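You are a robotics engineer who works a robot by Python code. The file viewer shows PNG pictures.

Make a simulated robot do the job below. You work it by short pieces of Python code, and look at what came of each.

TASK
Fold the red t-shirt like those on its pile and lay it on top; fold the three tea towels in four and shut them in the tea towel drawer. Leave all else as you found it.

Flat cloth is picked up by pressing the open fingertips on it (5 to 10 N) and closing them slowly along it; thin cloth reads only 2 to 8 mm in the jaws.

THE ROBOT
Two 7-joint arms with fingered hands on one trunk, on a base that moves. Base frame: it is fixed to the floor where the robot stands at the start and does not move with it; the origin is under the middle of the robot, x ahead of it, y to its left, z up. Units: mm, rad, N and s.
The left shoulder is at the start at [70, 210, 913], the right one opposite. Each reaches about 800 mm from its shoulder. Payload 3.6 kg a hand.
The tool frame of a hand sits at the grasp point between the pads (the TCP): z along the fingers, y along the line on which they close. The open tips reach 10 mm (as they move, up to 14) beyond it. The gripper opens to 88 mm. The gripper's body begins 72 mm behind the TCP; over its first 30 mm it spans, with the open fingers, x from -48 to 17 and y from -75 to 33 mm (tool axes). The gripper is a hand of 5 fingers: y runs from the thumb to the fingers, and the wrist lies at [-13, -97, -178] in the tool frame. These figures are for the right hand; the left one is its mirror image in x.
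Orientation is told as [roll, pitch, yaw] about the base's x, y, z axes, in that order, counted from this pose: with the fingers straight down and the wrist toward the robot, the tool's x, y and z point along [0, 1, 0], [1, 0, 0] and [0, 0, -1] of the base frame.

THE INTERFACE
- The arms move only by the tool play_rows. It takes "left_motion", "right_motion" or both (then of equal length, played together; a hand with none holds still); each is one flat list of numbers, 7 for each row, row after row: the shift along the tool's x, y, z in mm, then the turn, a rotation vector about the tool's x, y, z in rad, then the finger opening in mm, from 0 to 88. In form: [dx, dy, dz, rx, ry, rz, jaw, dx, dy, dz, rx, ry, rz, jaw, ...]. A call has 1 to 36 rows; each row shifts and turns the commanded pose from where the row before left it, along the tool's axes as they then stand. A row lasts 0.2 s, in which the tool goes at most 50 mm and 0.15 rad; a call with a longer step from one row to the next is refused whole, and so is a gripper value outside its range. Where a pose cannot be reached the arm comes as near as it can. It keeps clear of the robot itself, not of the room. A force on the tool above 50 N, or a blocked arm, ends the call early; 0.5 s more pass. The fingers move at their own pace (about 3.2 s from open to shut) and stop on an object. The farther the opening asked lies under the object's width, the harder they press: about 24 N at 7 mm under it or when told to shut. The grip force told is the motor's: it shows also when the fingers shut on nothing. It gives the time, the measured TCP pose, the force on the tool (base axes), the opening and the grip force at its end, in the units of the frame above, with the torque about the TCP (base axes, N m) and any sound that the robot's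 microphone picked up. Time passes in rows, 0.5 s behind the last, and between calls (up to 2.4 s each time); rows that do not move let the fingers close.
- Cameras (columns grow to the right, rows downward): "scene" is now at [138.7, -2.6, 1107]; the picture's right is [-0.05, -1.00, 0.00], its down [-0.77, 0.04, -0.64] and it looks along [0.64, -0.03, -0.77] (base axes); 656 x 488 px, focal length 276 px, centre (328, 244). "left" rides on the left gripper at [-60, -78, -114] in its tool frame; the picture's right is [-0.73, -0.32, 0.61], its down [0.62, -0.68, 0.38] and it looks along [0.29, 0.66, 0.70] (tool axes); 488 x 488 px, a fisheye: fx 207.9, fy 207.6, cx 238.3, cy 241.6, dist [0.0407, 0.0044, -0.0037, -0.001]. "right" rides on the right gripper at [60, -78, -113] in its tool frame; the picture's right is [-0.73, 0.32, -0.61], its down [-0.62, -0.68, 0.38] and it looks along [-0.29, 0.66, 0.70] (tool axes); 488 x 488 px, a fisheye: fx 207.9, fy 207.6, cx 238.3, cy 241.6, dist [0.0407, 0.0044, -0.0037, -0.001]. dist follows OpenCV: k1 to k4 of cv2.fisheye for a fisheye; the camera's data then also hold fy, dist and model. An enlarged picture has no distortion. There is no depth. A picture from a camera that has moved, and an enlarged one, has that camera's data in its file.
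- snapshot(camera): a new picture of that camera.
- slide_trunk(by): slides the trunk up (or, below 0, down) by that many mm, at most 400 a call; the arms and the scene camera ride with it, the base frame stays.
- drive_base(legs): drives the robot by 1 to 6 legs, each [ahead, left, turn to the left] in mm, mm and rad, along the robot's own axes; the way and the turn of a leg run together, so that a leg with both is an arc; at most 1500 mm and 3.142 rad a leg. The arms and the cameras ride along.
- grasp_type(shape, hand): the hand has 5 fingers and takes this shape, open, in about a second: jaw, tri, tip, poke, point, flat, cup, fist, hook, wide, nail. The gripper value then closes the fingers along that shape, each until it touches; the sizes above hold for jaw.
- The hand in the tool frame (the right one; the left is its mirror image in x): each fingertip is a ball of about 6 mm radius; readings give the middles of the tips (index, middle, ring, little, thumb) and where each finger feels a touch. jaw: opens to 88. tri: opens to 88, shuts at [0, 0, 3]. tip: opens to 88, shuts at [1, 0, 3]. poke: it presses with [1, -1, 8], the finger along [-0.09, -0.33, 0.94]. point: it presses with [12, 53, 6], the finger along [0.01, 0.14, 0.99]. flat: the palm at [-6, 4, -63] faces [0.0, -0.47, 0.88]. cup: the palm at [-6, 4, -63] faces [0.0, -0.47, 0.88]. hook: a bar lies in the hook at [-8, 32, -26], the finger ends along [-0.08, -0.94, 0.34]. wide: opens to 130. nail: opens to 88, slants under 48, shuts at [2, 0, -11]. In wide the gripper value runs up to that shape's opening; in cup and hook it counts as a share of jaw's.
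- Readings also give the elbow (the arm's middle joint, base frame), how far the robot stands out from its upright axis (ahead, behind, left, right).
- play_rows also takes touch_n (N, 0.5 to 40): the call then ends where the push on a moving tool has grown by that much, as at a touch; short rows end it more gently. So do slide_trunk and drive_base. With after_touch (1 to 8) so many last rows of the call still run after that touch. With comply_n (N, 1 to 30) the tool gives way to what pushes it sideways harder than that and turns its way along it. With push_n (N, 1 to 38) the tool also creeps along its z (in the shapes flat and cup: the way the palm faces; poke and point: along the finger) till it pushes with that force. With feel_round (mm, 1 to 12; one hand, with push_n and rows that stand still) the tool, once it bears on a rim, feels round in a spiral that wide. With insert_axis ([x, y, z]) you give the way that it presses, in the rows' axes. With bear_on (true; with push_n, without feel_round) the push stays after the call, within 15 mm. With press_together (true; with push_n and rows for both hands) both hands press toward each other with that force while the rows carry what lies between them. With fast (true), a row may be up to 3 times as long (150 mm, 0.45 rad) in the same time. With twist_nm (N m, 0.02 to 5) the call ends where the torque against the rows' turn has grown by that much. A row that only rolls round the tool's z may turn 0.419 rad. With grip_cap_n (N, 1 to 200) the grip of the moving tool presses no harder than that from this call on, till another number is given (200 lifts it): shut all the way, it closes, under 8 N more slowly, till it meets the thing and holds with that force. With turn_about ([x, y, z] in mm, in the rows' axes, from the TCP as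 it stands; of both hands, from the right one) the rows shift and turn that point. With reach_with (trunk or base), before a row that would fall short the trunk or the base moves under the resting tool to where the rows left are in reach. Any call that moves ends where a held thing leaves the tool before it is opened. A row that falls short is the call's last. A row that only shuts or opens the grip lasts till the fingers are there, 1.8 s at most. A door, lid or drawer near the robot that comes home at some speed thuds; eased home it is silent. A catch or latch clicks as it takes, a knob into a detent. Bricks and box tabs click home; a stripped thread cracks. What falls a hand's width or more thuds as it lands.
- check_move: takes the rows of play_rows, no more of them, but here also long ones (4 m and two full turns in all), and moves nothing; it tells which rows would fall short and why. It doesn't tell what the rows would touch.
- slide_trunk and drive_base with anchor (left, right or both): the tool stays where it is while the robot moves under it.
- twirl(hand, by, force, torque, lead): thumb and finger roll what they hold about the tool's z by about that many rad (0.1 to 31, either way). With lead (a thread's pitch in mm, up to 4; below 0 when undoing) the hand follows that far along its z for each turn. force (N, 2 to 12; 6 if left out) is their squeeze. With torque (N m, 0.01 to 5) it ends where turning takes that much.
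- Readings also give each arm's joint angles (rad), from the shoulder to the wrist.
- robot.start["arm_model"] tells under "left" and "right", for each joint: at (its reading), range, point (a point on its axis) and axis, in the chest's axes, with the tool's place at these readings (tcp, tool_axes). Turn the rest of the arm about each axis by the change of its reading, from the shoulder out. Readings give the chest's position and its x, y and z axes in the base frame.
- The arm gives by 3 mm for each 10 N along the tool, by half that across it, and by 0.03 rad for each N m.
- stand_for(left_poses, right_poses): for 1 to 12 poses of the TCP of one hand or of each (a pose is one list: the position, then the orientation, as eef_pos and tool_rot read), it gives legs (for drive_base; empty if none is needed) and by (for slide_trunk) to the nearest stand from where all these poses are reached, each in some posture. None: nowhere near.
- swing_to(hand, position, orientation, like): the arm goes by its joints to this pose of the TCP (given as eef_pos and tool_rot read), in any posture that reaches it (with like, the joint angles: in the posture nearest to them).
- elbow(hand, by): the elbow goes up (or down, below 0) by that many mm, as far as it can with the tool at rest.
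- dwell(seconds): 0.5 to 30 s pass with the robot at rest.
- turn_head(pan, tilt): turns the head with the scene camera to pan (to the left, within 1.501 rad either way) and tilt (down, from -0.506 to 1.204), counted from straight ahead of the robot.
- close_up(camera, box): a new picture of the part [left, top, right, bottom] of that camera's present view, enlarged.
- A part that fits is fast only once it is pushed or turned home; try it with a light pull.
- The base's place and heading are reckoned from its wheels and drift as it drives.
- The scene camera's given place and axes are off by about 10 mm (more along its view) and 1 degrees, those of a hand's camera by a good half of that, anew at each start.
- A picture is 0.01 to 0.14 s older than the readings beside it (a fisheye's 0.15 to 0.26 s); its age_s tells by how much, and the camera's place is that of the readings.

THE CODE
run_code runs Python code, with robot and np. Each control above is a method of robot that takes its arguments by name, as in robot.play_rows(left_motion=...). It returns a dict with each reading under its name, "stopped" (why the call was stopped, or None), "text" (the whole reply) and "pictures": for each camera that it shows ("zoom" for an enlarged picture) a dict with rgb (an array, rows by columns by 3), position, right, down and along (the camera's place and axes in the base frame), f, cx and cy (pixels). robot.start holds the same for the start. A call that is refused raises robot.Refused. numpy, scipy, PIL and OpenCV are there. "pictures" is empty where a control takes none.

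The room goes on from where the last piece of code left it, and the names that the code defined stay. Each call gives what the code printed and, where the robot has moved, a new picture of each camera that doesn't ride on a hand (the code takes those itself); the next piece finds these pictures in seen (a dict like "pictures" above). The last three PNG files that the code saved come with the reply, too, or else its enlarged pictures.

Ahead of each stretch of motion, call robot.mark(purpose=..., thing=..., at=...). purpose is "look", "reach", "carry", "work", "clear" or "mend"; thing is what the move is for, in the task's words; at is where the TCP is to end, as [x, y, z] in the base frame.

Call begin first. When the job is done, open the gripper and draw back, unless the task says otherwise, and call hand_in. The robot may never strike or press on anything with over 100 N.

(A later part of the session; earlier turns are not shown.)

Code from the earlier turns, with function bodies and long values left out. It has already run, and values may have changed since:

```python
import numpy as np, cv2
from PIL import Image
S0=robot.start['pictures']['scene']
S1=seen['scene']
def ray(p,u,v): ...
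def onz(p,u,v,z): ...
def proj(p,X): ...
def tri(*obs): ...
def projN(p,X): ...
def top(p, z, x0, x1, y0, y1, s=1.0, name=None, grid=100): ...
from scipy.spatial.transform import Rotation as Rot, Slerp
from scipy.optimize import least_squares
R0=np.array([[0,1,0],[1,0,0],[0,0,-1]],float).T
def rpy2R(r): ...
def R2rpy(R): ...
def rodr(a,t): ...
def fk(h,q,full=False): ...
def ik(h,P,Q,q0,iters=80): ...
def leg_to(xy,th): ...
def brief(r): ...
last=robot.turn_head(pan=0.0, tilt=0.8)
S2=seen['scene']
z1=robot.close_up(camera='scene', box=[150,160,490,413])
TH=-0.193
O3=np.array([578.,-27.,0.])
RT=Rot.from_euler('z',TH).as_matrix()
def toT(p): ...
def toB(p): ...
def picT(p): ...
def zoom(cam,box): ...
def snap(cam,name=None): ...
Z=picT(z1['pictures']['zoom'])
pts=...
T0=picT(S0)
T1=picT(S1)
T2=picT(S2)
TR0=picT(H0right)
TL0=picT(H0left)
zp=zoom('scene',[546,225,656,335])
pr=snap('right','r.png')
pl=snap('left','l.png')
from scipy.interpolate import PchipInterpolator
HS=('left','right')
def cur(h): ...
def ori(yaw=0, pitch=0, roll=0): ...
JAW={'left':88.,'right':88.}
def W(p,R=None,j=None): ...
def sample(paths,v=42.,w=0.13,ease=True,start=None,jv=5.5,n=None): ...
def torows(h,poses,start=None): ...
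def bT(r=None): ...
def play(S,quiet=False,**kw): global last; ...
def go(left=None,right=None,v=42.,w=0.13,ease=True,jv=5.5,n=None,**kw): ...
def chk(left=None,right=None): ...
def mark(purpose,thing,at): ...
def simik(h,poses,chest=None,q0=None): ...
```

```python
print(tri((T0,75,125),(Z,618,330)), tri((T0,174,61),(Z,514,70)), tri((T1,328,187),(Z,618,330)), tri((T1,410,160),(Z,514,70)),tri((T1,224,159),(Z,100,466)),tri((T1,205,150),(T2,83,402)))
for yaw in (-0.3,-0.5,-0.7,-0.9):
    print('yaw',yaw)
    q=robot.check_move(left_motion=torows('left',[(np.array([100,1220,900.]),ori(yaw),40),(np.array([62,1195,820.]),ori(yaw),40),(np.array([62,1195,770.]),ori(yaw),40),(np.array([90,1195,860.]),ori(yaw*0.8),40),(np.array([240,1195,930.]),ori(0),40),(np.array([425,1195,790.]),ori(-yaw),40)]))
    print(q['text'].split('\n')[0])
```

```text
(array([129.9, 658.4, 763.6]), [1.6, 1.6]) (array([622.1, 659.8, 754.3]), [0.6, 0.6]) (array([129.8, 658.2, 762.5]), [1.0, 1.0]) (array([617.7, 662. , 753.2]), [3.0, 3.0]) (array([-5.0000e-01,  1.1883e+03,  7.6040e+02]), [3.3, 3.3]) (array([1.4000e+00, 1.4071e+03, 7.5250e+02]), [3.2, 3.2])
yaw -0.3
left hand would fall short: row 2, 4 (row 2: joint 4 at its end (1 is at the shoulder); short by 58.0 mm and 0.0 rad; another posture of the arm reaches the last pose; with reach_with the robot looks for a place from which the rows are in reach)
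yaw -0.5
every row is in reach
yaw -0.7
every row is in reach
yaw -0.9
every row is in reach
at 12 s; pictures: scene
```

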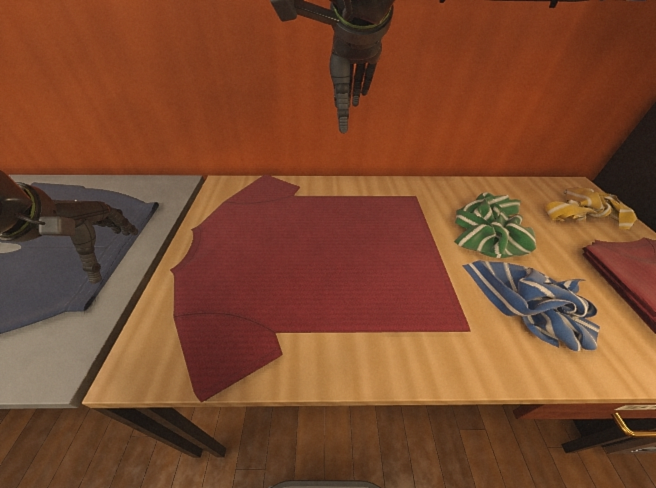

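```python
mark('reach','red t-shirt',[50,1185,770])
go(left=[W([100,1225,900],ori(-0.45),56),W([50,1187,805],ori(-0.55),44)],
   right=[W([190,740,930],ori(0),56),W([165,684,805],ori(0),44)])
print(last['left_fingertips'],last['right_fingertips'])
pl=snap('left','l.png'); pr=snap('right','r.png')
```

```text
t 15.3 stopped: None | baseT [-293.  963.] 0.0 chest z 1109.7
  left [  49.5 1186.3  804.9] [-0.    0.   -0.55] F [ 0.1 -0.1  0.2] open 44.4 grip 0.0 elb [-166. 1477. 1104.]
  right [164.4 683.2 804.9] [ 0.  0. -0.] F [ 0.2  0.4 -0.2] open 44.4 grip 0.0 elb [-104.  468. 1108.]
   left joints allow a turn about the tool's z of [4.189, 0.0]
   right joints allow a turn about the tool's z of [2.269, -0.698]
   err left [-0.5 -0.7 -0.1] rot 0.002 rows 13
   err right [-0.6 -0.8 -0.1] rot 0.004 rows 13
[[-5.3, 27.6, 3.2], [8.6, 28.0, 3.1], [23.6, 27.9, 0.5], [35.9, 29.6, -9.7], [0.9, -28.5, 2.2]] [[4.7, 28.0, 3.5], [-8.2, 28.4, 2.8], [-22.9, 28.4, -0.2], [-36.0, 30.4, -10.3], [-0.4, -28.3, 2.0]]
at 15 s; pictures: scene, l.png, r.png
```

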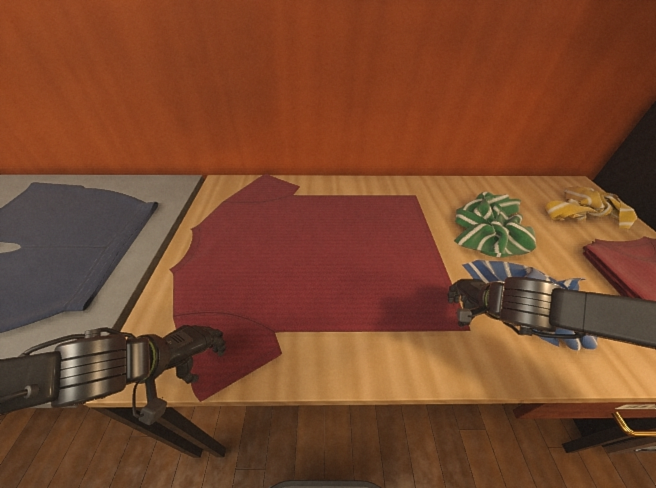

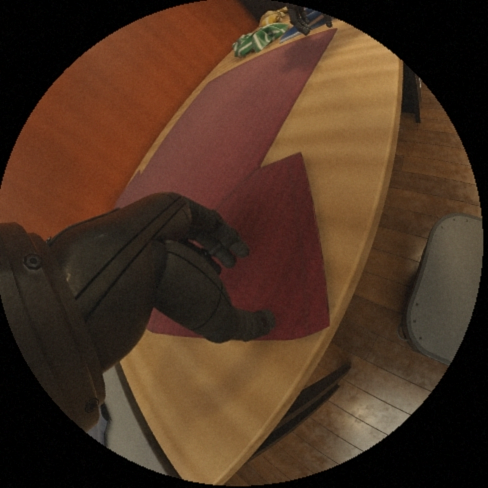

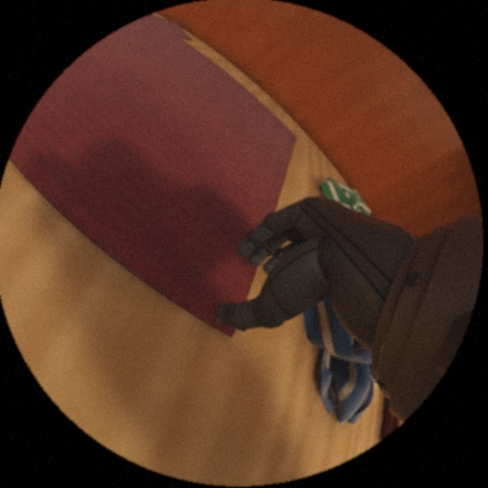

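```python
T3=picT(seen['scene'])
for z in (750,760,770):
    print(z,'tip',onz(pl,329,325,z).round(0),'cuff1',onz(pl,301,152,z).round(0),'hem',onz(pr,232,337,z).round(0),'hemF',onz(pr,296,139,z).round(0))
print(tri((pl,329,325),(Z,100,466)),tri((pr,232,337),(Z,618,330)),tri((pl,336,29),(pr,232,337)))
# check the scene camera against the fingertips
for h in HS:
    p,R=cur(h)
    print(h,[proj(T3,p+R@np.array(t)).round(1) for t in last[h+'_fingertips']])
za=zoom('scene',[150,300,280,410]); zb=zoom('scene',[410,260,520,350])
```

```text
750 tip [  -9. 1187.  750.] cuff1 [  96. 1019.  750.] hem [144. 638. 750.] hemF [710. 646. 750.]
760 tip [ -11. 1186.  760.] cuff1 [  87. 1028.  760.] hem [141. 644. 760.] hemF [673. 652. 760.]
770 tip [ -14. 1185.  770.] cuff1 [  79. 1037.  770.] hem [138. 651. 770.] hemF [636. 658. 770.]
(array([  -9.8, 1185.4,  769.5]), [3.6, 3.6]) (array([142.8, 641.2, 743.5]), [6.8, 6.8]) (array([126.8, 656.3, 781. ]), [7.1, 7.1])
left [array([217.9, 350.6]), array([212.9, 346.6]), array([206.9, 342.1]), array([201.4, 335.7]), array([191.1, 375.5])]
right [array([453. , 294.7]), array([458.9, 294.4]), array([466.2, 293.6]), array([473.6, 290.1]), array([464.4, 317.6])]
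at 15 s; pictures: 034_zoom.png, 035_zoom.png
```

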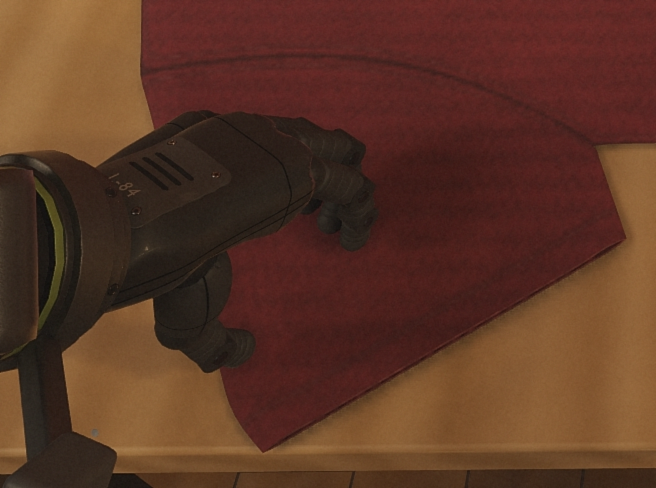

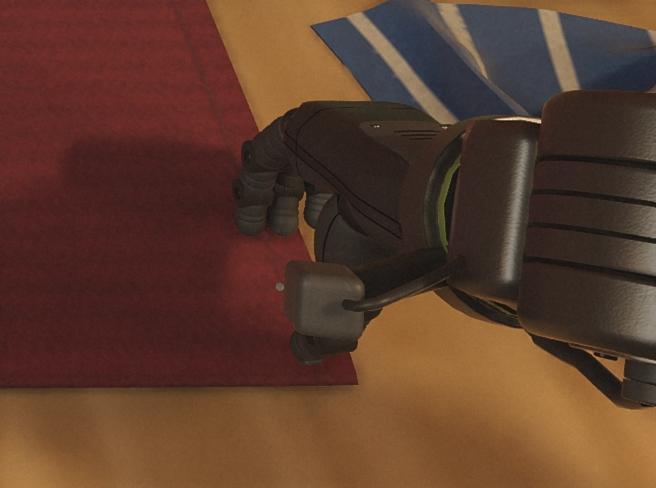

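```python
for h,zz in (('left',za),('right',zb)):
    p,R=cur(h)
    print(h,[proj(zz,p+R@np.array(t)).round(0) for t in last[h+'_fingertips']])
go(left=[W([46,1181,790]),W([46,1181,755])],right=[W([171,683,790]),W([171,683,755])],v=[6,4],ease=False,touch_n=3)
print(last['text'])
```

```text
left [array([341., 225.]), array([318., 207.]), array([292., 187.]), array([268., 159.]), array([222., 335.])]
right [array([263., 188.]), array([295., 186.]), array([334., 182.]), array([375., 163.]), array([325., 312.])]
t 16.9 stopped: stopped in row 5 (right hand): the force on the tool changed by as much as was asked; the commanded pose now lies on the row's line, as far along as the tool got | baseT [-293.  963.] 0.0 chest z 1109.3
  left [  46.6 1181.6  791.4] [ 0.   -0.   -0.55] F [ 0.9 -0.   2.4] open 44.1 grip 0.1 elb [-156. 1474. 1100.]
  right [171.3 683.4 791.7] [ 0.  0. -0.] F [-0.5 -0.4  1.3] open 44.4 grip 0.0 elb [ -97.  471. 1098.]
   left joints allow a turn about the tool's z of [0.349, 0.0]
   right joints allow a turn about the tool's z of [2.269, -0.698]
   stopped in row 5 (right hand) the force on the tool changed by as much as was asked; the commanded pose now lies on the row's line, as far along as the tool got
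   err left [ 0.6  0.6 36.4] rot 0.003 rows 12
   err right [ 0.3  0.4 36.7] rot 0.002 rows 12
clock: 16.9
left_eef_pos: [850.4, 1123.7, 791.4]
left_tool_rot: [0.0, -0.002, -0.744]
left_ft_force: [0.9, -0.2, 2.4]
left_ft_torque: [0.05, 0.03, -0.01]
left_opening: 44.1
left_finger_force: 0.1
left_shape: jaw
left_fingertips: [[-5.3, 27.6, 3.2], [8.6, 28.0, 3.1], [23.6, 27.9, 0.5], [35.9, 29.6, -9.7], [-0.3, -29.6, 2.6]]
left_joint angles: [1.791, 1.431, -2.464, 2.494, 0.435, -0.691, 0.988]
left_elbow: [708.0, 1449.0, 1100.0]
right_eef_pos: [877.2, 610.9, 791.7]
right_tool_rot: [0.0, 0.0, -0.197]
right_ft_force: [-0.6, -0.3, 1.3]
right_ft_torque: [0.02, -0.1, 0.02]
right_opening: 44.4
right_finger_force: 0.0
right_shape: jaw
right_fingertips: [[4.5, 26.7, 2.7], [-8.3, 26.4, 3.6], [-22.9, 28.4, -0.2], [-36.0, 30.4, -10.3], [-0.5, -28.7, 3.4]]
right_joint angles: [1.6, 1.232, -2.108, 2.149, -2.564, 0.881, -1.775]
right_elbow: [573.0, 454.0, 1098.0]
left joints allow a turn about the tool's z of: [0.349, 0.0]
right joints allow a turn about the tool's z of: [2.269, -0.698]
trunk travel left (down, up): [-645.0, 295.0]
robot x, y, heading: [475.6, 974.7, -0.193]
stands out: [520.0, 270.0, 580.0, 560.0]
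chest position: [478.3, 973.3, 1109.3]
chest axes: [[0.9807, -0.1957, -0.0015], [0.1957, 0.9807, 0.0], [0.0015, -0.0003, 1.0]]
head pan, tilt: [0.0, 0.798]
stopped in row 5 (right hand): the force on the tool changed by as much as was asked; the commanded pose now lies on the row's line, as far along as the tool got
at 17 s; pictures: scene
```

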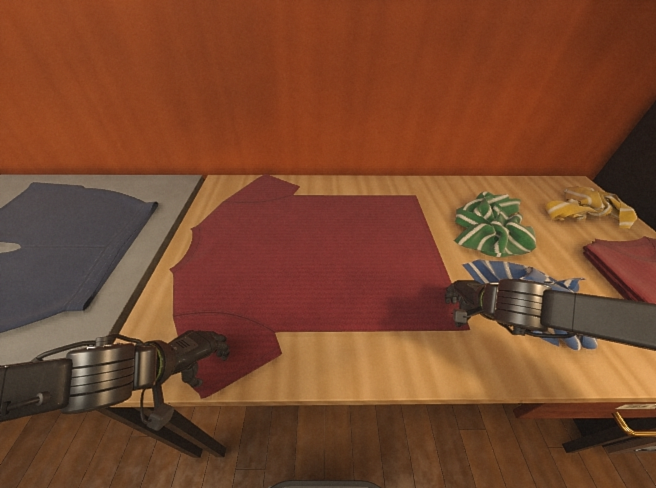

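```python
import os
print(sorted(os.listdir('.')))
im=Image.open('003_zoom.png'); print(im.info)
CAL=[]
hov={'za':za,'zb':zb,'pl':pl,'pr':pr}
zc=zoom('scene',[160,315,260,405]); zd=zoom('scene',[425,270,505,340])
touchT={h:(cur(h),np.array(last[h+'_fingertips'])) for h in HS}
for h,zz in (('left',zc),('right',zd)):
    p,R=cur(h)
    print(h,[proj(zz,p+R@np.array(t)).round(0) for t in last[h+'_fingertips']])
pl2=snap('left'); pr2=snap('right')
Image.fromarray(zc['rgb']).save('a.png');Image.fromarray(zd['rgb']).save('b.png')
Image.fromarray(np.hstack([pl2['rgb'],pr2['rgb']])).resize((1464,732),Image.BICUBIC).save('c.png')
```

```text
['.link', '.mark', '.new', '.shown', 'a.png', 'b.png', 'c.png', 'l.png', 'left.png', 'now.json', 'p.png', 'pics', 'printed.txt', 'r.png', 'right.png']
Traceback (most recent call last):
  File "code15", line 4, in <module>
    im=Image.open('003_zoom.png'); print(im.info)
FileNotFoundError: [Errno 2] No such file or directory: '003_zoom.png'
at 17 s; pictures: none, as the robot has not moved
```

```python
hov={'za':za,'zb':zb,'pl':pl,'pr':pr}
zc=zoom('scene',[160,315,260,405]); zd=zoom('scene',[425,270,505,340])
touchT={h:(cur(h),np.array(last[h+'_fingertips'])) for h in HS}
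for h,zz in (('left',zc),('right',zd)):
    p,R=cur(h)
    print(h,[proj(zz,p+R@np.array(t)).round(0) for t in last[h+'_fingertips']])
pl2=snap('left'); pr2=snap('right')
Image.fromarray(zc['rgb']).save('a.png');Image.fromarray(zd['rgb']).save('b.png')
Image.fromarray(np.hstack([pl2['rgb'],pr2['rgb']])).resize((1464,732),Image.BICUBIC).save('c.png')
for h,zz in (('left',pl2),('right',pr2)):
    p,R=cur(h)
    print(h,[(1.5*(proj(zz,p+R@np.array(t))+[488*(h=='right'),0])).round(0) for t in last[h+'_fingertips']])
```

```text
left [array([393., 217.]), array([365., 195.]), array([333., 171.]), array([304., 137.]), array([251., 356.])]
right [array([226., 179.]), array([265., 181.]), array([313., 169.]), array([363., 146.]), array([299., 336.])]
left [array([350., 377.]), array([332., 391.]), array([310., 406.]), array([282., 410.]), array([382., 476.])]
right [array([1098.,  378.]), array([1113.,  393.]), array([1137.,  403.]), array([1166.,  409.]), array([1066.,  475.])]
at 17 s; pictures: a.png, b.png, c.png
```

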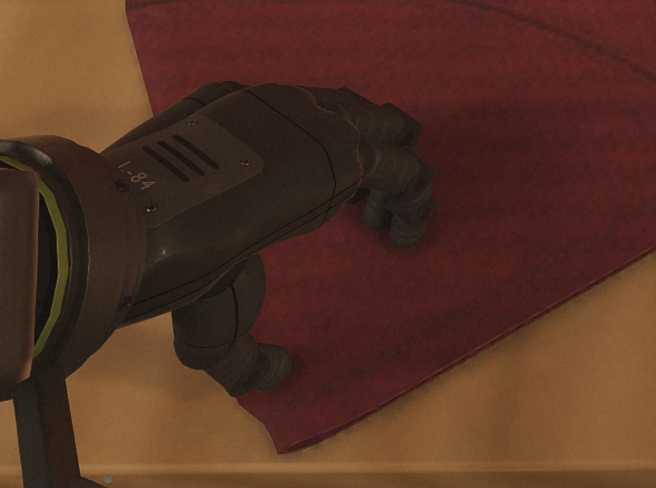

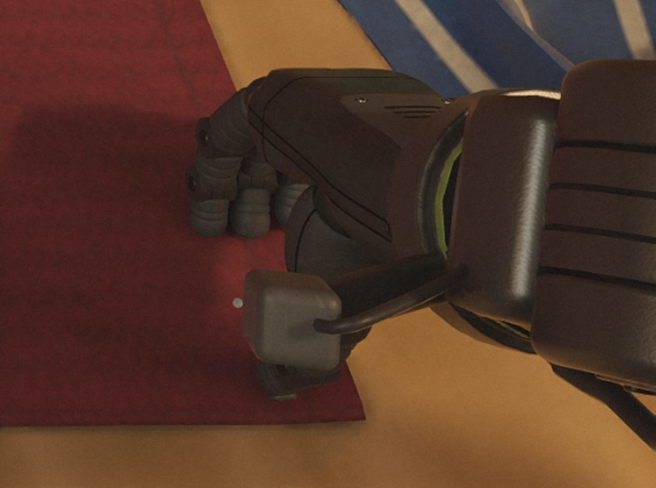

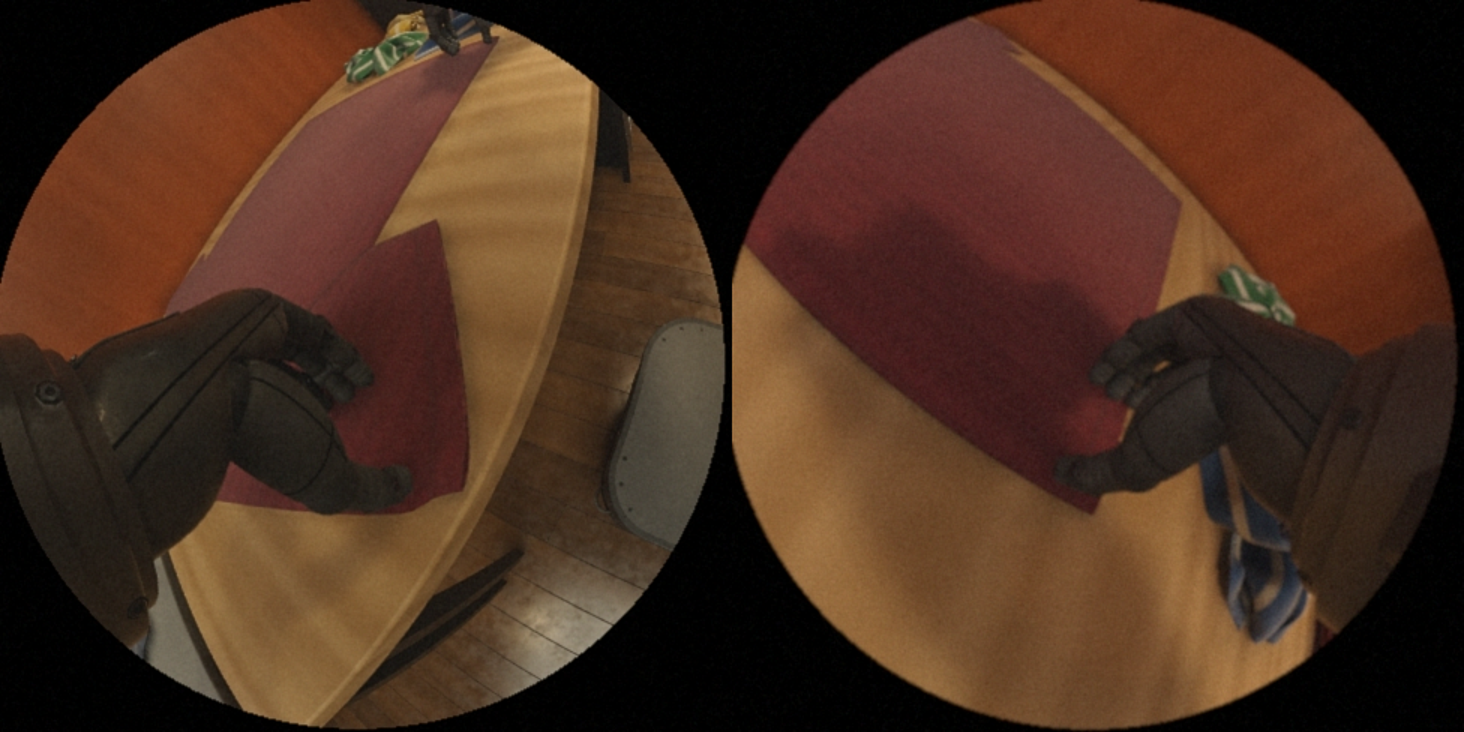

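```python
print(zc['along'],T3['along'],zc['f'],zc['cx'],zc['cy'])
def corr(p,x):
    A=np.array([p['right'],p['down'],p['along']],float).T
    q=dict(p); B=A@Rot.from_rotvec(x[3:6]).as_matrix()
    q['position']=np.array(p['position'])+A@x[:3]; q['right'],q['down'],q['along']=B.T
    return q
def odo(p,x):
    R=Rot.from_euler('z',x[2]).as_matrix(); q=dict(p); c=toT([0,0,0])
    q['position']=R@(p['position']-c)+c+[x[0],x[1],0]
    for k in ('right','down','along'): q[k]=R@p[k]
    return q
def tipsT(r,h):
    p=toT(r[h+'_eef_pos']);R=RT.T@rpy2R(r[h+'_tool_rot']); return [p+R@np.array(t) for t in r[h+'_fingertips']]
tl=tipsT(last,'left');tr=tipsT(last,'right')
hl=[np.array([49.5,1186.3,804.9])+ori(-0.55)@np.array(t) for t in [[-5.3,27.6,3.2],[8.6,28,3.1],[0.9,-28.5,2.2]]]
hr=[np.array([164.4,683.2,804.9])+ori(0)@np.array(t) for t in [[4.7,28,3.5],[-8.2,28.4,2.8],[-0.4,-28.3,2.0]]]
s0r=tipsT(robot.start,'right'); s0l=tipsT(robot.start,'left')
s2r=toT([1031.2,848.5,1173.4])+ori(-0.004)@np.array([0.2,-50.2,0.9]); s2l=toT([965.1,1220.4,1010.8])+ori(-0.004)@np.array([-0.1,-49.9,0.8])
KN=[('s',za,hl[0],(355,236)),('s',za,hl[2],(240,347)),('s',zb,hr[0],(251,221)),('s',zb,hr[1],(284,221)),('s',zb,hr[2],(305,350)),
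    ('s',zc,tl[0],(407,232)),('s',zc,tl[1],(377,213)),('s',zc,tl[4],(274,366)),('s',zd,tr[0],(209,218)),('s',zd,tr[1],(251,219)),('s',zd,tr[4],(281,382)),
    ('s',T0,s0r[4],(327.8,95.5)),('s',T2,s2r,(343.5,127.5)),('s',T2,s2l,(96,278)),('s',T0,s0l[4],(78,259)),
    ('l',pl2,tl[0],(362/1.5,376/1.5)),('l',pl2,tl[1],(342/1.5,394/1.5)),('l',pl2,tl[4],(400/1.5,482/1.5)),
    ('r',pr2,tr[0],(1102/1.5-488,372/1.5)),('r',pr2,tr[1],(1120/1.5-488,388/1.5)),('r',pr2,tr[4],(1067/1.5-488,470/1.5))]
PP={'hemN':[('s',Z,(618,330),0),('s',T0,(76.5,125.5),1),('s',T1,(328,187.5),1),('r',pr,(232,337),0),('l',pl,(336,29),0),('r',pr2,(1093/1.5-488,514/1.5),0)],
    'hemF':[('s',Z,(514,70),0),('s',T0,(174.5,60.7),1),('s',T1,(411,159.8),1),('r',pr,(296,139),0),('r',pr2,(1181/1.5-488,204/1.5),0)],
    'pitN':[('s',Z,(244,333),0),('l',pl,(261,166),0),('l',pl2,(376/1.5,245/1.5),0)],
    'cuffN1':[('s',Z,(256,375),0),('l',pl,(301,152),0),('l',pl2,(437/1.5,221/1.5),0)],
    'cuffN2':[('s',Z,(100,466),0),('l',pl,(329,325),0),('s',T1,(224,159.7),1)],
    'cuffF1':[('s',Z,(290,52),0),('s',T0,(85,50),1),('s',T1,(354.5,141),1)],
    'FL':[('s',T2,(83,402),0),('s',T1,(205,150.3),1)]}
names=list(PP)
def res(x):
    X={'s':x[:6],'l':x[6:12],'r':x[12:18]}; o=x[18:21]; out=[]
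    for c,p,P,uv in KN:
        d=np.linalg.norm(P-p['position']); out+=list((proj(corr(p,X[c]),P)-uv)/p['f']*d/max(1.5,d/p['f']))
    for i,nm in enumerate(names):
        P=np.r_[x[21+2*i:23+2*i],780.5]
        for c,p,uv,old in PP[nm]:
            q=corr(p,X[c]); q=odo(q,o) if old else q
            out+=list((proj(q,P)-uv)/(1.5 if c!='s' or p['f']>300 else 0.8))
    out+=list(x[:3]/[10,10,15])+list(x[3:6]/0.017)+list(x[6:9]/6)+list(x[9:12]/0.01)+list(x[12:15]/6)+list(x[15:18]/0.01)+list(o/[8,8,0.006])
    return np.array(out)
x0=np.r_[np.zeros(21),np.concatenate([onz(PP[n][0][1],*PP[n][0][2],780)[:2] for n in names])]
sol=least_squares(res,x0,loss='soft_l1'); x=sol.x
np.set_printoptions(suppress=True,linewidth=160)
print(x[:6].round(4),x[6:12].round(4),x[12:18].round(4),x[18:21].round(4)); print(dict(zip(names,x[21:].reshape(-1,2).round(0).tolist())))
print(res(x).round(1))
CX={'scene':x[:6].copy(),'left':x[6:12].copy(),'right':x[12:18].copy()}; ODO=x[18:21].copy()
Zc=corr(Z,CX['scene'])
for k,v in pts.items(): print(k,onz(Zc,*v,781).round(0))
T0c=odo(corr(T0,CX['scene']),ODO); T2c=corr(T2,CX['scene'])
for nm,uv in dict(FL=(211.5,146),FR=(340,158),BL=(251,87),BR=(347.5,92)).items(): print('pile',nm,[onz(T0c,*uv,z).round(0) for z in (800,815)])
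for nm,uv in dict(FL=(83,402),FR=(650,398),BL=(207,176),BR=(585,177)).items(): print(nm,onz(T2c,*uv,779).round(0))
print(onz(T0c,341,186,779))
```

```text
[ 0.6971488  -0.00263292 -0.7169    ] [ 0.69705066 -0.0026521  -0.717     ] 1498.2 967.8 -385.0
[ -3.7529  -5.4797 -15.3081   0.013    0.0017  -0.0099] [-6.2904  0.6518  8.8839  0.0014 -0.0052 -0.0039] [-2.8804  4.481  -1.2026  0.0138  0.0056  0.0021] [ 1.9559 -6.6618  0.0014]
{'hemN': [132.0, 659.0], 'hemF': [623.0, 664.0], 'pitN': [124.0, 1072.0], 'cuffN1': [79.0, 1053.0], 'cuffN2': [-6.0, 1187.0], 'cuffF1': [674.0, 1062.0], 'FL': [-8.0, 1397.0]}
[-0.3  0.5 -0.7 -0.8 -0.   0.1 -0.5 -0.4  1.7 -1.8  0.1  0.1  1.  -0.6 -1.4  0.6  0.5  0.6 -0.3  1.   0.  -1.3 -0.6 -1.5 -0.5  0.5 -0.2  0.1  1.   0.4  0.6
  0.2  0.7 -0.7 -0.1  0.1 -0.2  0.5 -1.1  0.3  1.2 -0.3 -0.2  0.5  0.5 -0.6  0.   0.4  0.2 -0.8  0.1 -0.2 -0.3  0.6  0.1  0.3  0.2 -0.2 -0.3 -0.1  0.3 -0.7
  0.5 -0.3  0.3  1.  -0.4  0.4 -0.6 -0.6  0.5  0.3 -0.   0.6 -0.3 -0.1  0.2 -0.1 -0.1  0.1 -0.6  0.  -0.1  0.1  0.6 -0.  -0.8 -0.2  0.1 -0.1 -0.6 -0.8 -0.4
 -0.5 -1.   0.8  0.1 -0.6 -1.   0.1  1.5  0.1 -0.5 -0.4 -0.5  0.7 -0.2  1.4  0.6  0.2  0.2 -0.8  0.2]
hemN [132. 658. 781.]
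hemF [624. 664. 781.]
pitN [ 126. 1072.  781.]
cuffN1 [  79. 1054.  781.]
cuffN2 [  -6. 1187.  781.]
shN [ 162. 1302.  781.]
neckN [ 294. 1363.  781.]
neckF [ 447. 1364.  781.]
shF [ 582. 1305.  781.]
cuffF2 [ 750. 1190.  781.]
cuffF1 [ 674. 1062.  781.]
pitF [ 621. 1077.  781.]
pile FL [array([ 65., 267., 800.]), array([ 41., 252., 815.])]
pile FR [array([ 66., -14., 800.]), array([ 42., -16., 815.])]
pile BL [array([389., 290., 800.]), array([351., 273., 815.])]
pile BR [array([403.,   7., 800.]), array([364.,   4., 815.])]
FL [  -7. 1398.  779.]
FR [  4. 376. 779.]
BL [ 743. 1411.  779.]
BR [761.  -3. 779.]
[  0.78098728 -24.8945861  779.        ]
at 17 s; pictures: none, as the robot has not moved
```

```python
ZT=780.
def picC(p,cam='scene'):
    return corr(picT(p),CX[cam])
def zoom(cam,box,name=None):
    raw=robot.close_up(camera=cam,box=[int(b) for b in box])['pictures']['zoom']
    p=picT(raw)
    if cam=='scene': p=corr(p,CX[cam])
    else:
        par=picT(robot.snapshot(camera=cam)['pictures'][cam]); pc=corr(par,CX[cam])
        M=np.array([pc['right'],pc['down'],pc['along']]).T@np.array([par['right'],par['down'],par['along']])
        p['position']=pc['position']
        for k in ('right','down','along'): p[k]=M@p[k]
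    if name: Image.fromarray(p['rgb']).save(name)
    return p
def snap(cam,name=None):
    p=picC(robot.snapshot(camera=cam)['pictures'][cam],cam)
    if name: Image.fromarray(p['rgb']).save(name)
    return p
def hands(name='h.png',s=1.5):
    global pl,pr
    pl=snap('left');pr=snap('right')
    Image.fromarray(np.hstack([pl['rgb'],pr['rgb']])).resize((int(976*s),int(488*s)),Image.BICUBIC).save(name)
def pinch(hs,shift=None,push=7,quiet=False,**kw):
    # shift: per hand, +1 fingers stay put, -1 thumb stays put, 0 both close
    global last
    j0=max(JAW[h] for h in hs); n=max(1,int(np.ceil((j0-14)/5.)))
    d={}
    for h in hs:
        s=(shift or {}).get(h,0); j=JAW[h]; rows=[0,0,0,0,0,0,j]*2
        for jj in np.linspace(j,14,n+1)[1:]: rows+=[0,s*(j-14)/n/2,0,0,0,0,jj]
        rows+=[0,s*2.5,0,0,0,0,0]*2+[0,0,0,0,0,0,0]*2
        d[h+'_motion']=[float(x) for x in rows]; JAW[h]=0.
    last=robot.play_rows(**d,push_n=push,**kw)
    bT()
mark('reach','red t-shirt',[65,1170,790])
pinch(HS,{'left':1,'right':1})
print(last['left_fingertips'],last['right_fingertips'])
hands()
zc=zoom('scene',[160,300,280,405],'a.png'); zd=zoom('scene',[415,260,505,340],'b.png')
```

```text
t 20.0 stopped: None | baseT [-293.  963.] 0.0 chest z 1109.6
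  left [  63.1 1171.5  790.7] [-0.   -0.   -0.55] F [-1.1  1.6 10.3] open 7.3 grip 24.1 elb [-127. 1466. 1105.]
  right [190.5 683.3 790.6] [ 0. -0. -0.] F [0.4 0.2 6.7] open 5.2 grip 23.7 elb [ -83.  477. 1099.]
   left_mean force [-1.17, 0.94, 8.74]
   right_mean force [-1.48, 0.01, 8.18]
   left joints allow a turn about the tool's z of [0.349, -0.349]
   right joints allow a turn about the tool's z of [2.269, -0.524]
[[-4.1, 10.5, 3.0], [8.5, 8.4, 1.7], [22.9, 3.4, -0.1], [36.2, 6.1, -10.1], [-2.1, -0.8, -1.2]] [[11.7, 5.5, 2.5], [-8.9, 8.6, 2.8], [-23.2, 4.4, 0.4], [-36.6, 6.1, -10.4], [1.7, 0.6, -1.2]]
at 21 s; pictures: scene, h.png, a.png, b.png
```

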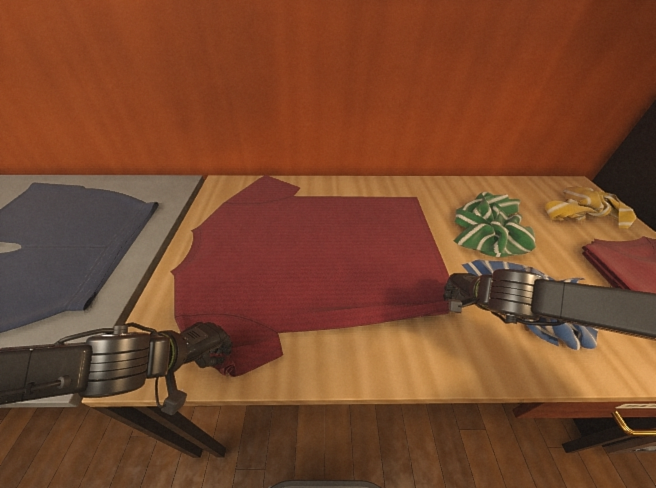

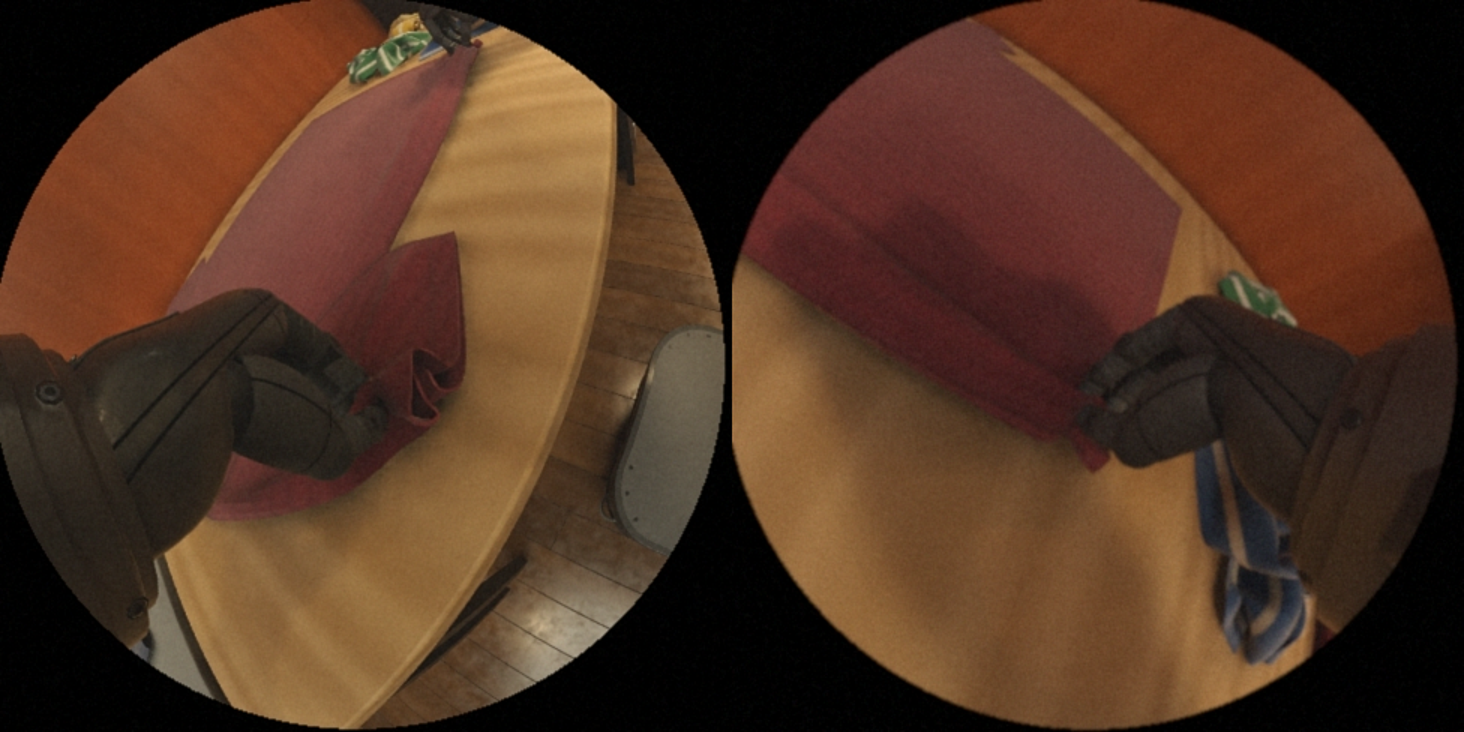

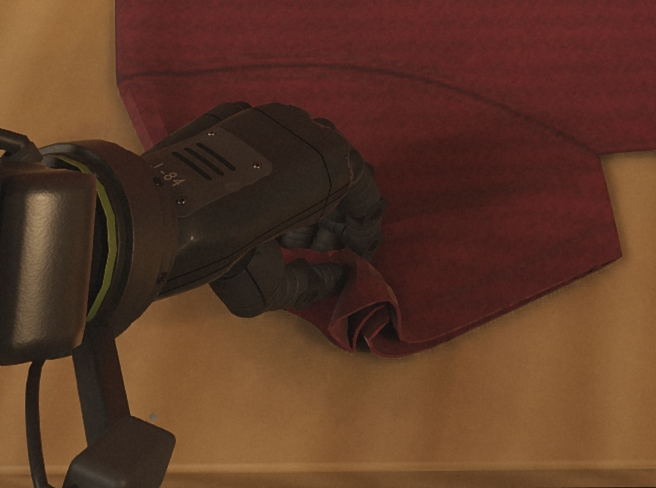

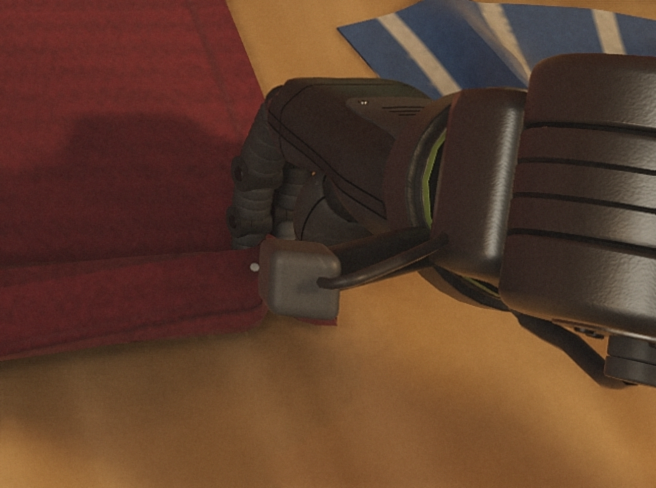

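```python
def arcw(p0,xf,angs,z0=790,rz=1.0):
    r=xf-p0[0]; return [np.array([xf-r*np.cos(a),p0[1],z0+rz*abs(r)*np.sin(a)]) for a in angs]
A1=[0.5,1.0,1.57]; A2=[2.1,2.55,2.9]
Lp=arcw([63,1171.5],238,A1+A2,rz=0.9); Rp=arcw([190,683],241,A1+A2,rz=1.0)
Ly=[-0.55,-0.4,-0.1,0.1,0.25,0.3]; Lpi=[0,0,-0.1,-0.1,-0.05,0]; Rpi=[0,-0.1,-0.25,-0.4,-0.5,-0.6]
LW=[W(p,ori(y,pi)) for p,y,pi in zip(Lp,Ly,Lpi)]; RW=[W(p,ori(0,pi)) for p,pi in zip(Rp,Rpi)]
q=chk(LW,RW)
if 'fall short' not in q['text']:
    mark('work','red t-shirt',Lp[2])
    go(LW[:3],RW[:3],v=22)
    hands(); zc=zoom('scene',[130,160,530,420],'a.png')
```

```text
every row is in reach
left fingertips at the last pose, as now bent (base frame): [[1214.0, 1042.0, 820.0], [1208.0, 1055.0, 822.0], [1204.0, 1067.0, 824.0], [1204.0, 1080.0, 835.0], [1203.0, 1042.0, 825.0]]
right fingertips at the last pose, as now bent (base frame): [[1000.0, 593.0, 792.0], [998.0, 577.0, 792.0], [992.0, 565.0, 798.0], [996.0, 551.0, 805.0], [997.0, 585.0, 800.0]]
t 24.1 stopped: None | baseT [-293.  963.] 0.0 chest z 1109.0
  left [ 238.2 1169.6  944.4] [ 0.   0.1 -0.1] F [0.2 0.2 0. ] open 4.9 grip 24.1 elb [ -32. 1408. 1172.]
  right [241.6 683.1 839. ] [0.   0.25 0.  ] F [-0.3  0.8 -0.3] open 1.4 grip 23.9 elb [ -36.  508. 1130.]
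   left joints allow a turn about the tool's z of [1.745, -1.396]
   right joints allow a turn about the tool's z of [1.396, -0.349]
   err left [ 0.3 -1.9 -3.1] rot 0.004 rows 13
   err right [ 0.6  0.1 -2. ] rot 0.004 rows 13
at 25 s; pictures: scene, h.png, a.png
```

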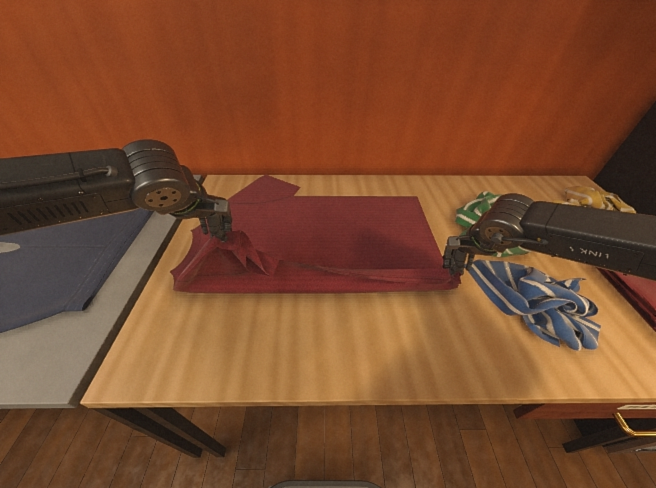

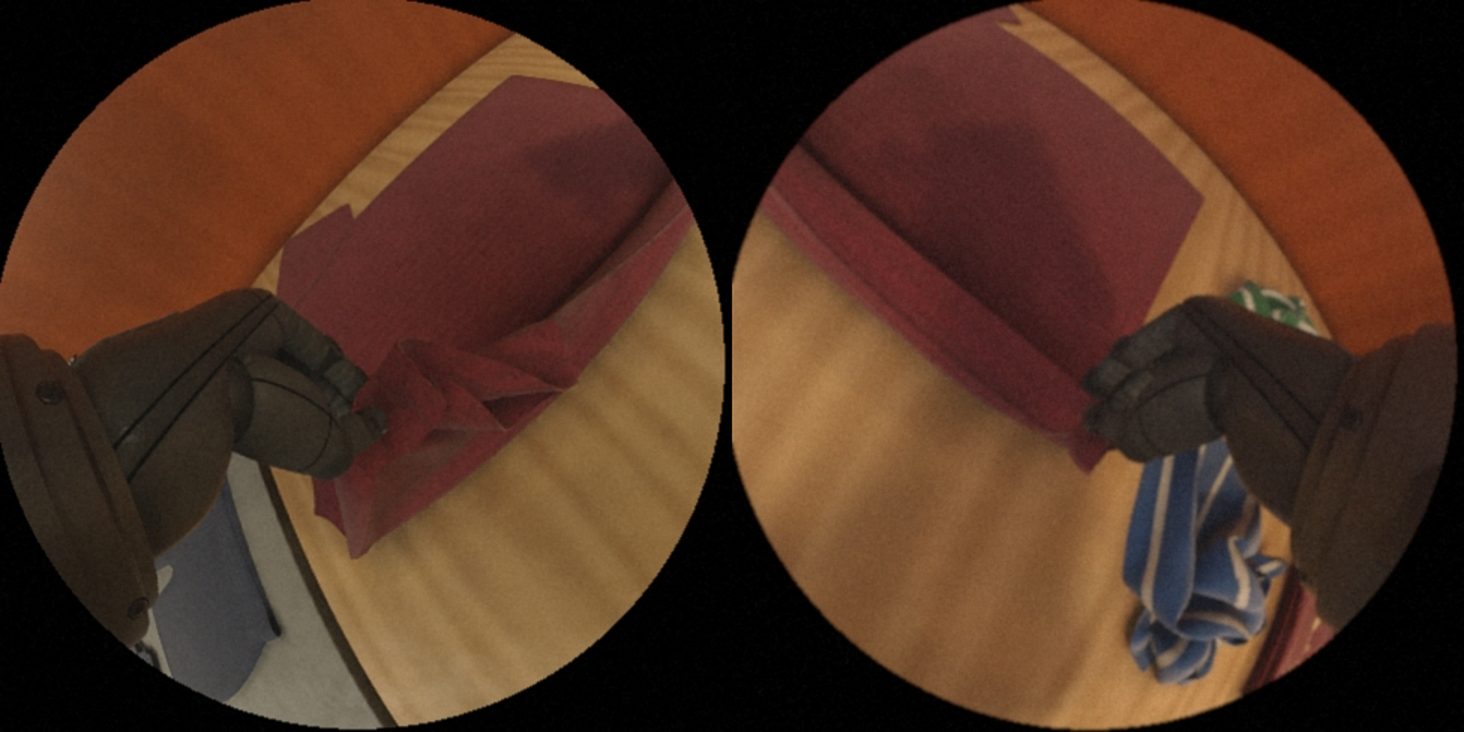

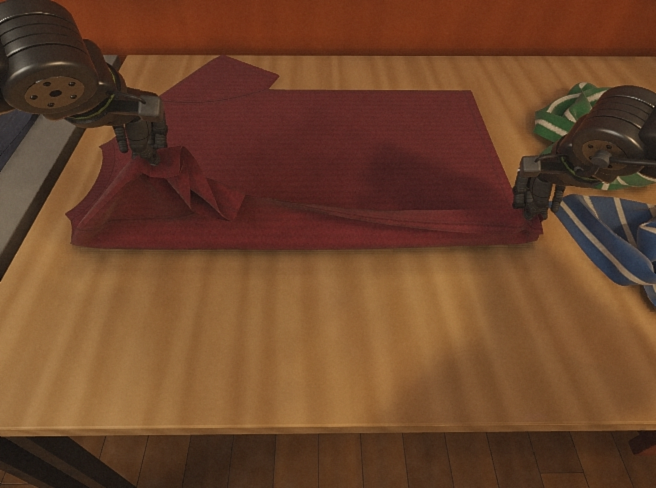

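```python
mark('work','red t-shirt',[400,1171,815])
go([LW[3],LW[4],W([400,1171,818],ori(0.3,0))],[RW[3],W([278,683,820],ori(0,-0.5)),W([287,683,808],ori(0,-0.6))],v=22)
hands(); zc=zoom('scene',[130,160,530,420],'a.png'); top(zc,785,50,800,550,1450,0.9,'b.png');
```

```text
t 28.1 stopped: None | baseT [-293.  963.] 0.0 chest z 1108.6
  left [ 400.4 1172.1  817.6] [0.  0.  0.3] F [ 0.1 -0.4  0.6] open 4.9 grip 24.1 elb [  63. 1292. 1102.]
  right [286.9 683.2 806.9] [-0.   0.6 -0. ] F [-1.1  0.4 -0.5] open 1.4 grip 23.8 elb [  39.  588. 1101.]
   left joints allow a turn about the tool's z of [1.222, -0.873]
   right joints allow a turn about the tool's z of [0.873, -0.175]
   err left [ 0.4  1.1 -0.4] rot 0.003 rows 12
   err right [-0.1  0.2 -1.1] rot 0.005 rows 12
at 28 s; pictures: scene, h.png, a.png, b.png
```

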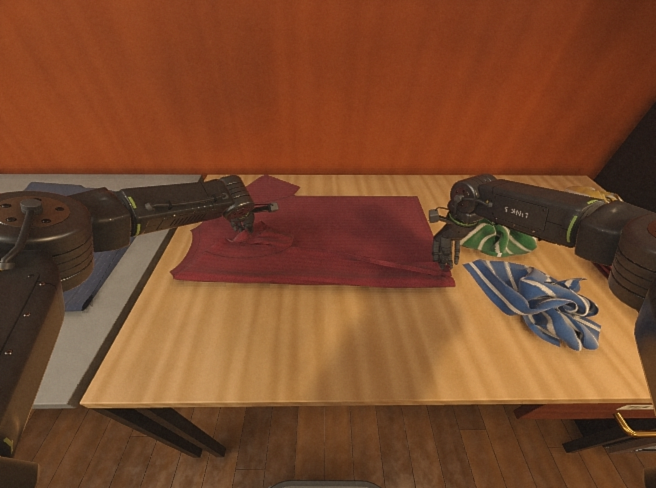

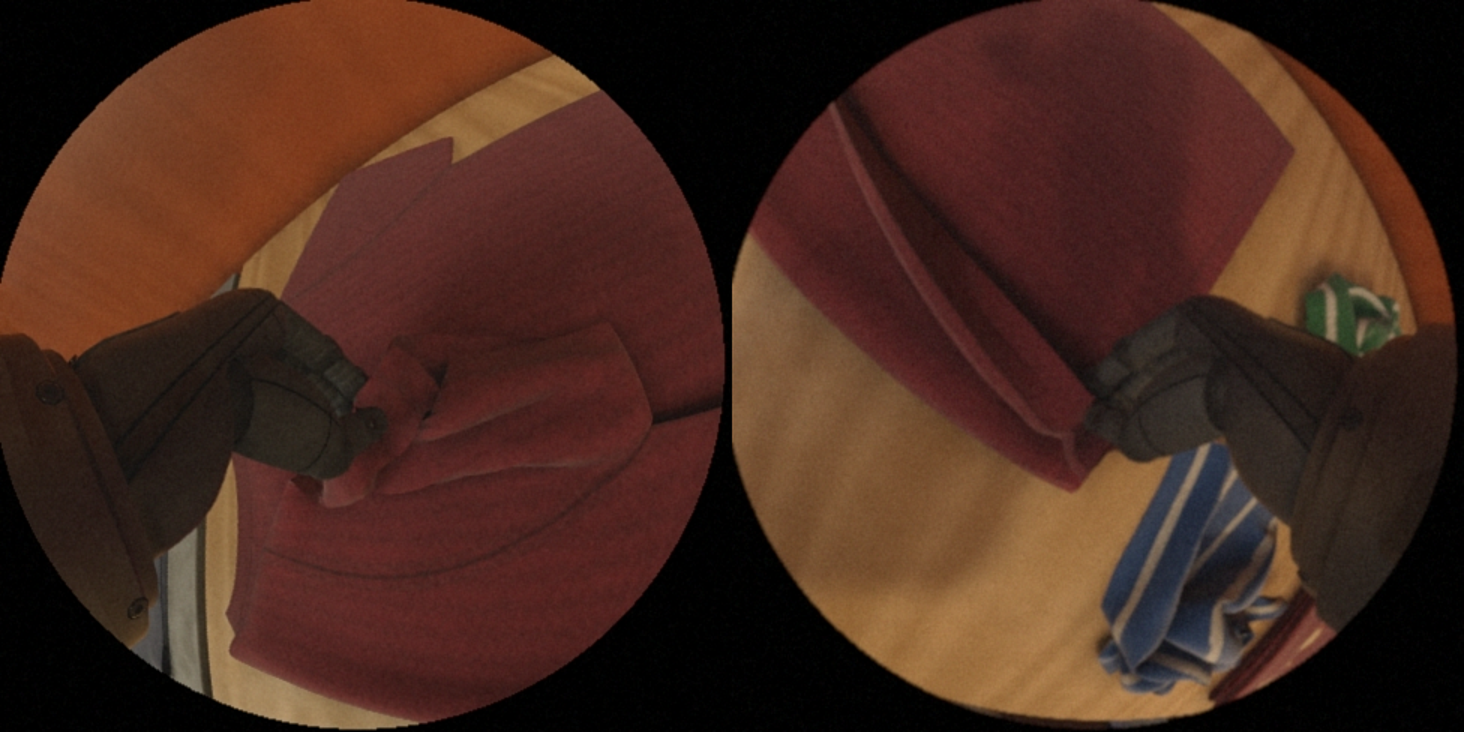

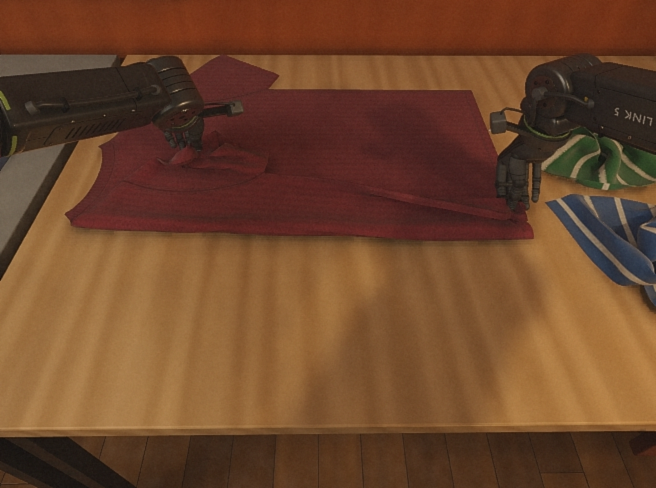

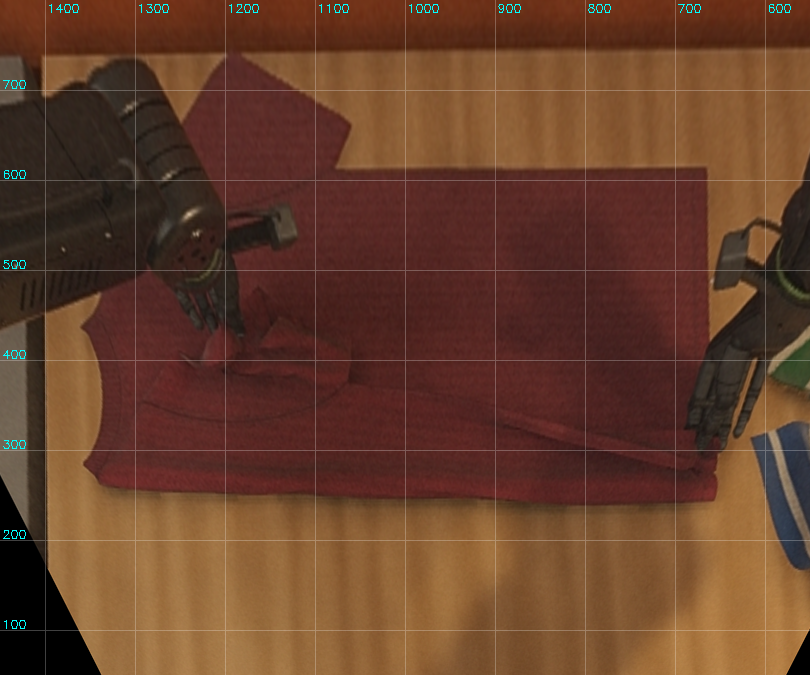

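```python
mark('mend','red t-shirt',[342,1171,812])
go([W([330,1171,905],ori(0.15,-0.05)),W([250,1171,942],ori(0,-0.1)),W([205,1171,915],ori(-0.1,-0.1)),W([275,1171,880],ori(0.1,-0.2)),W([342,1171,812],ori(0.3,-0.25))],v=26)
hands(); zc=zoom('scene',[130,160,530,420],'a.png'); top(zc,785,50,800,550,1450,0.9,'b.png');
```

```text
t 32.3 stopped: None | baseT [-293.  963.] 0.0 chest z 1110.7
  left [ 341.4 1171.4  812.2] [0.   0.25 0.3 ] F [-0.5  1.2  1.4] open 4.9 grip 24.5 elb [  54. 1313. 1114.]
  right [286.4 683.  807. ] [-0.   0.6 -0. ] F [-0.9  0.6 -1. ] open 1.4 grip 24.0 elb [  38.  588. 1102.]
   left joints allow a turn about the tool's z of [1.396, -1.047]
   err left [-0.6  0.4  0.2] rot 0.004 rows 18
at 32 s; pictures: scene, h.png, a.png, b.png
```

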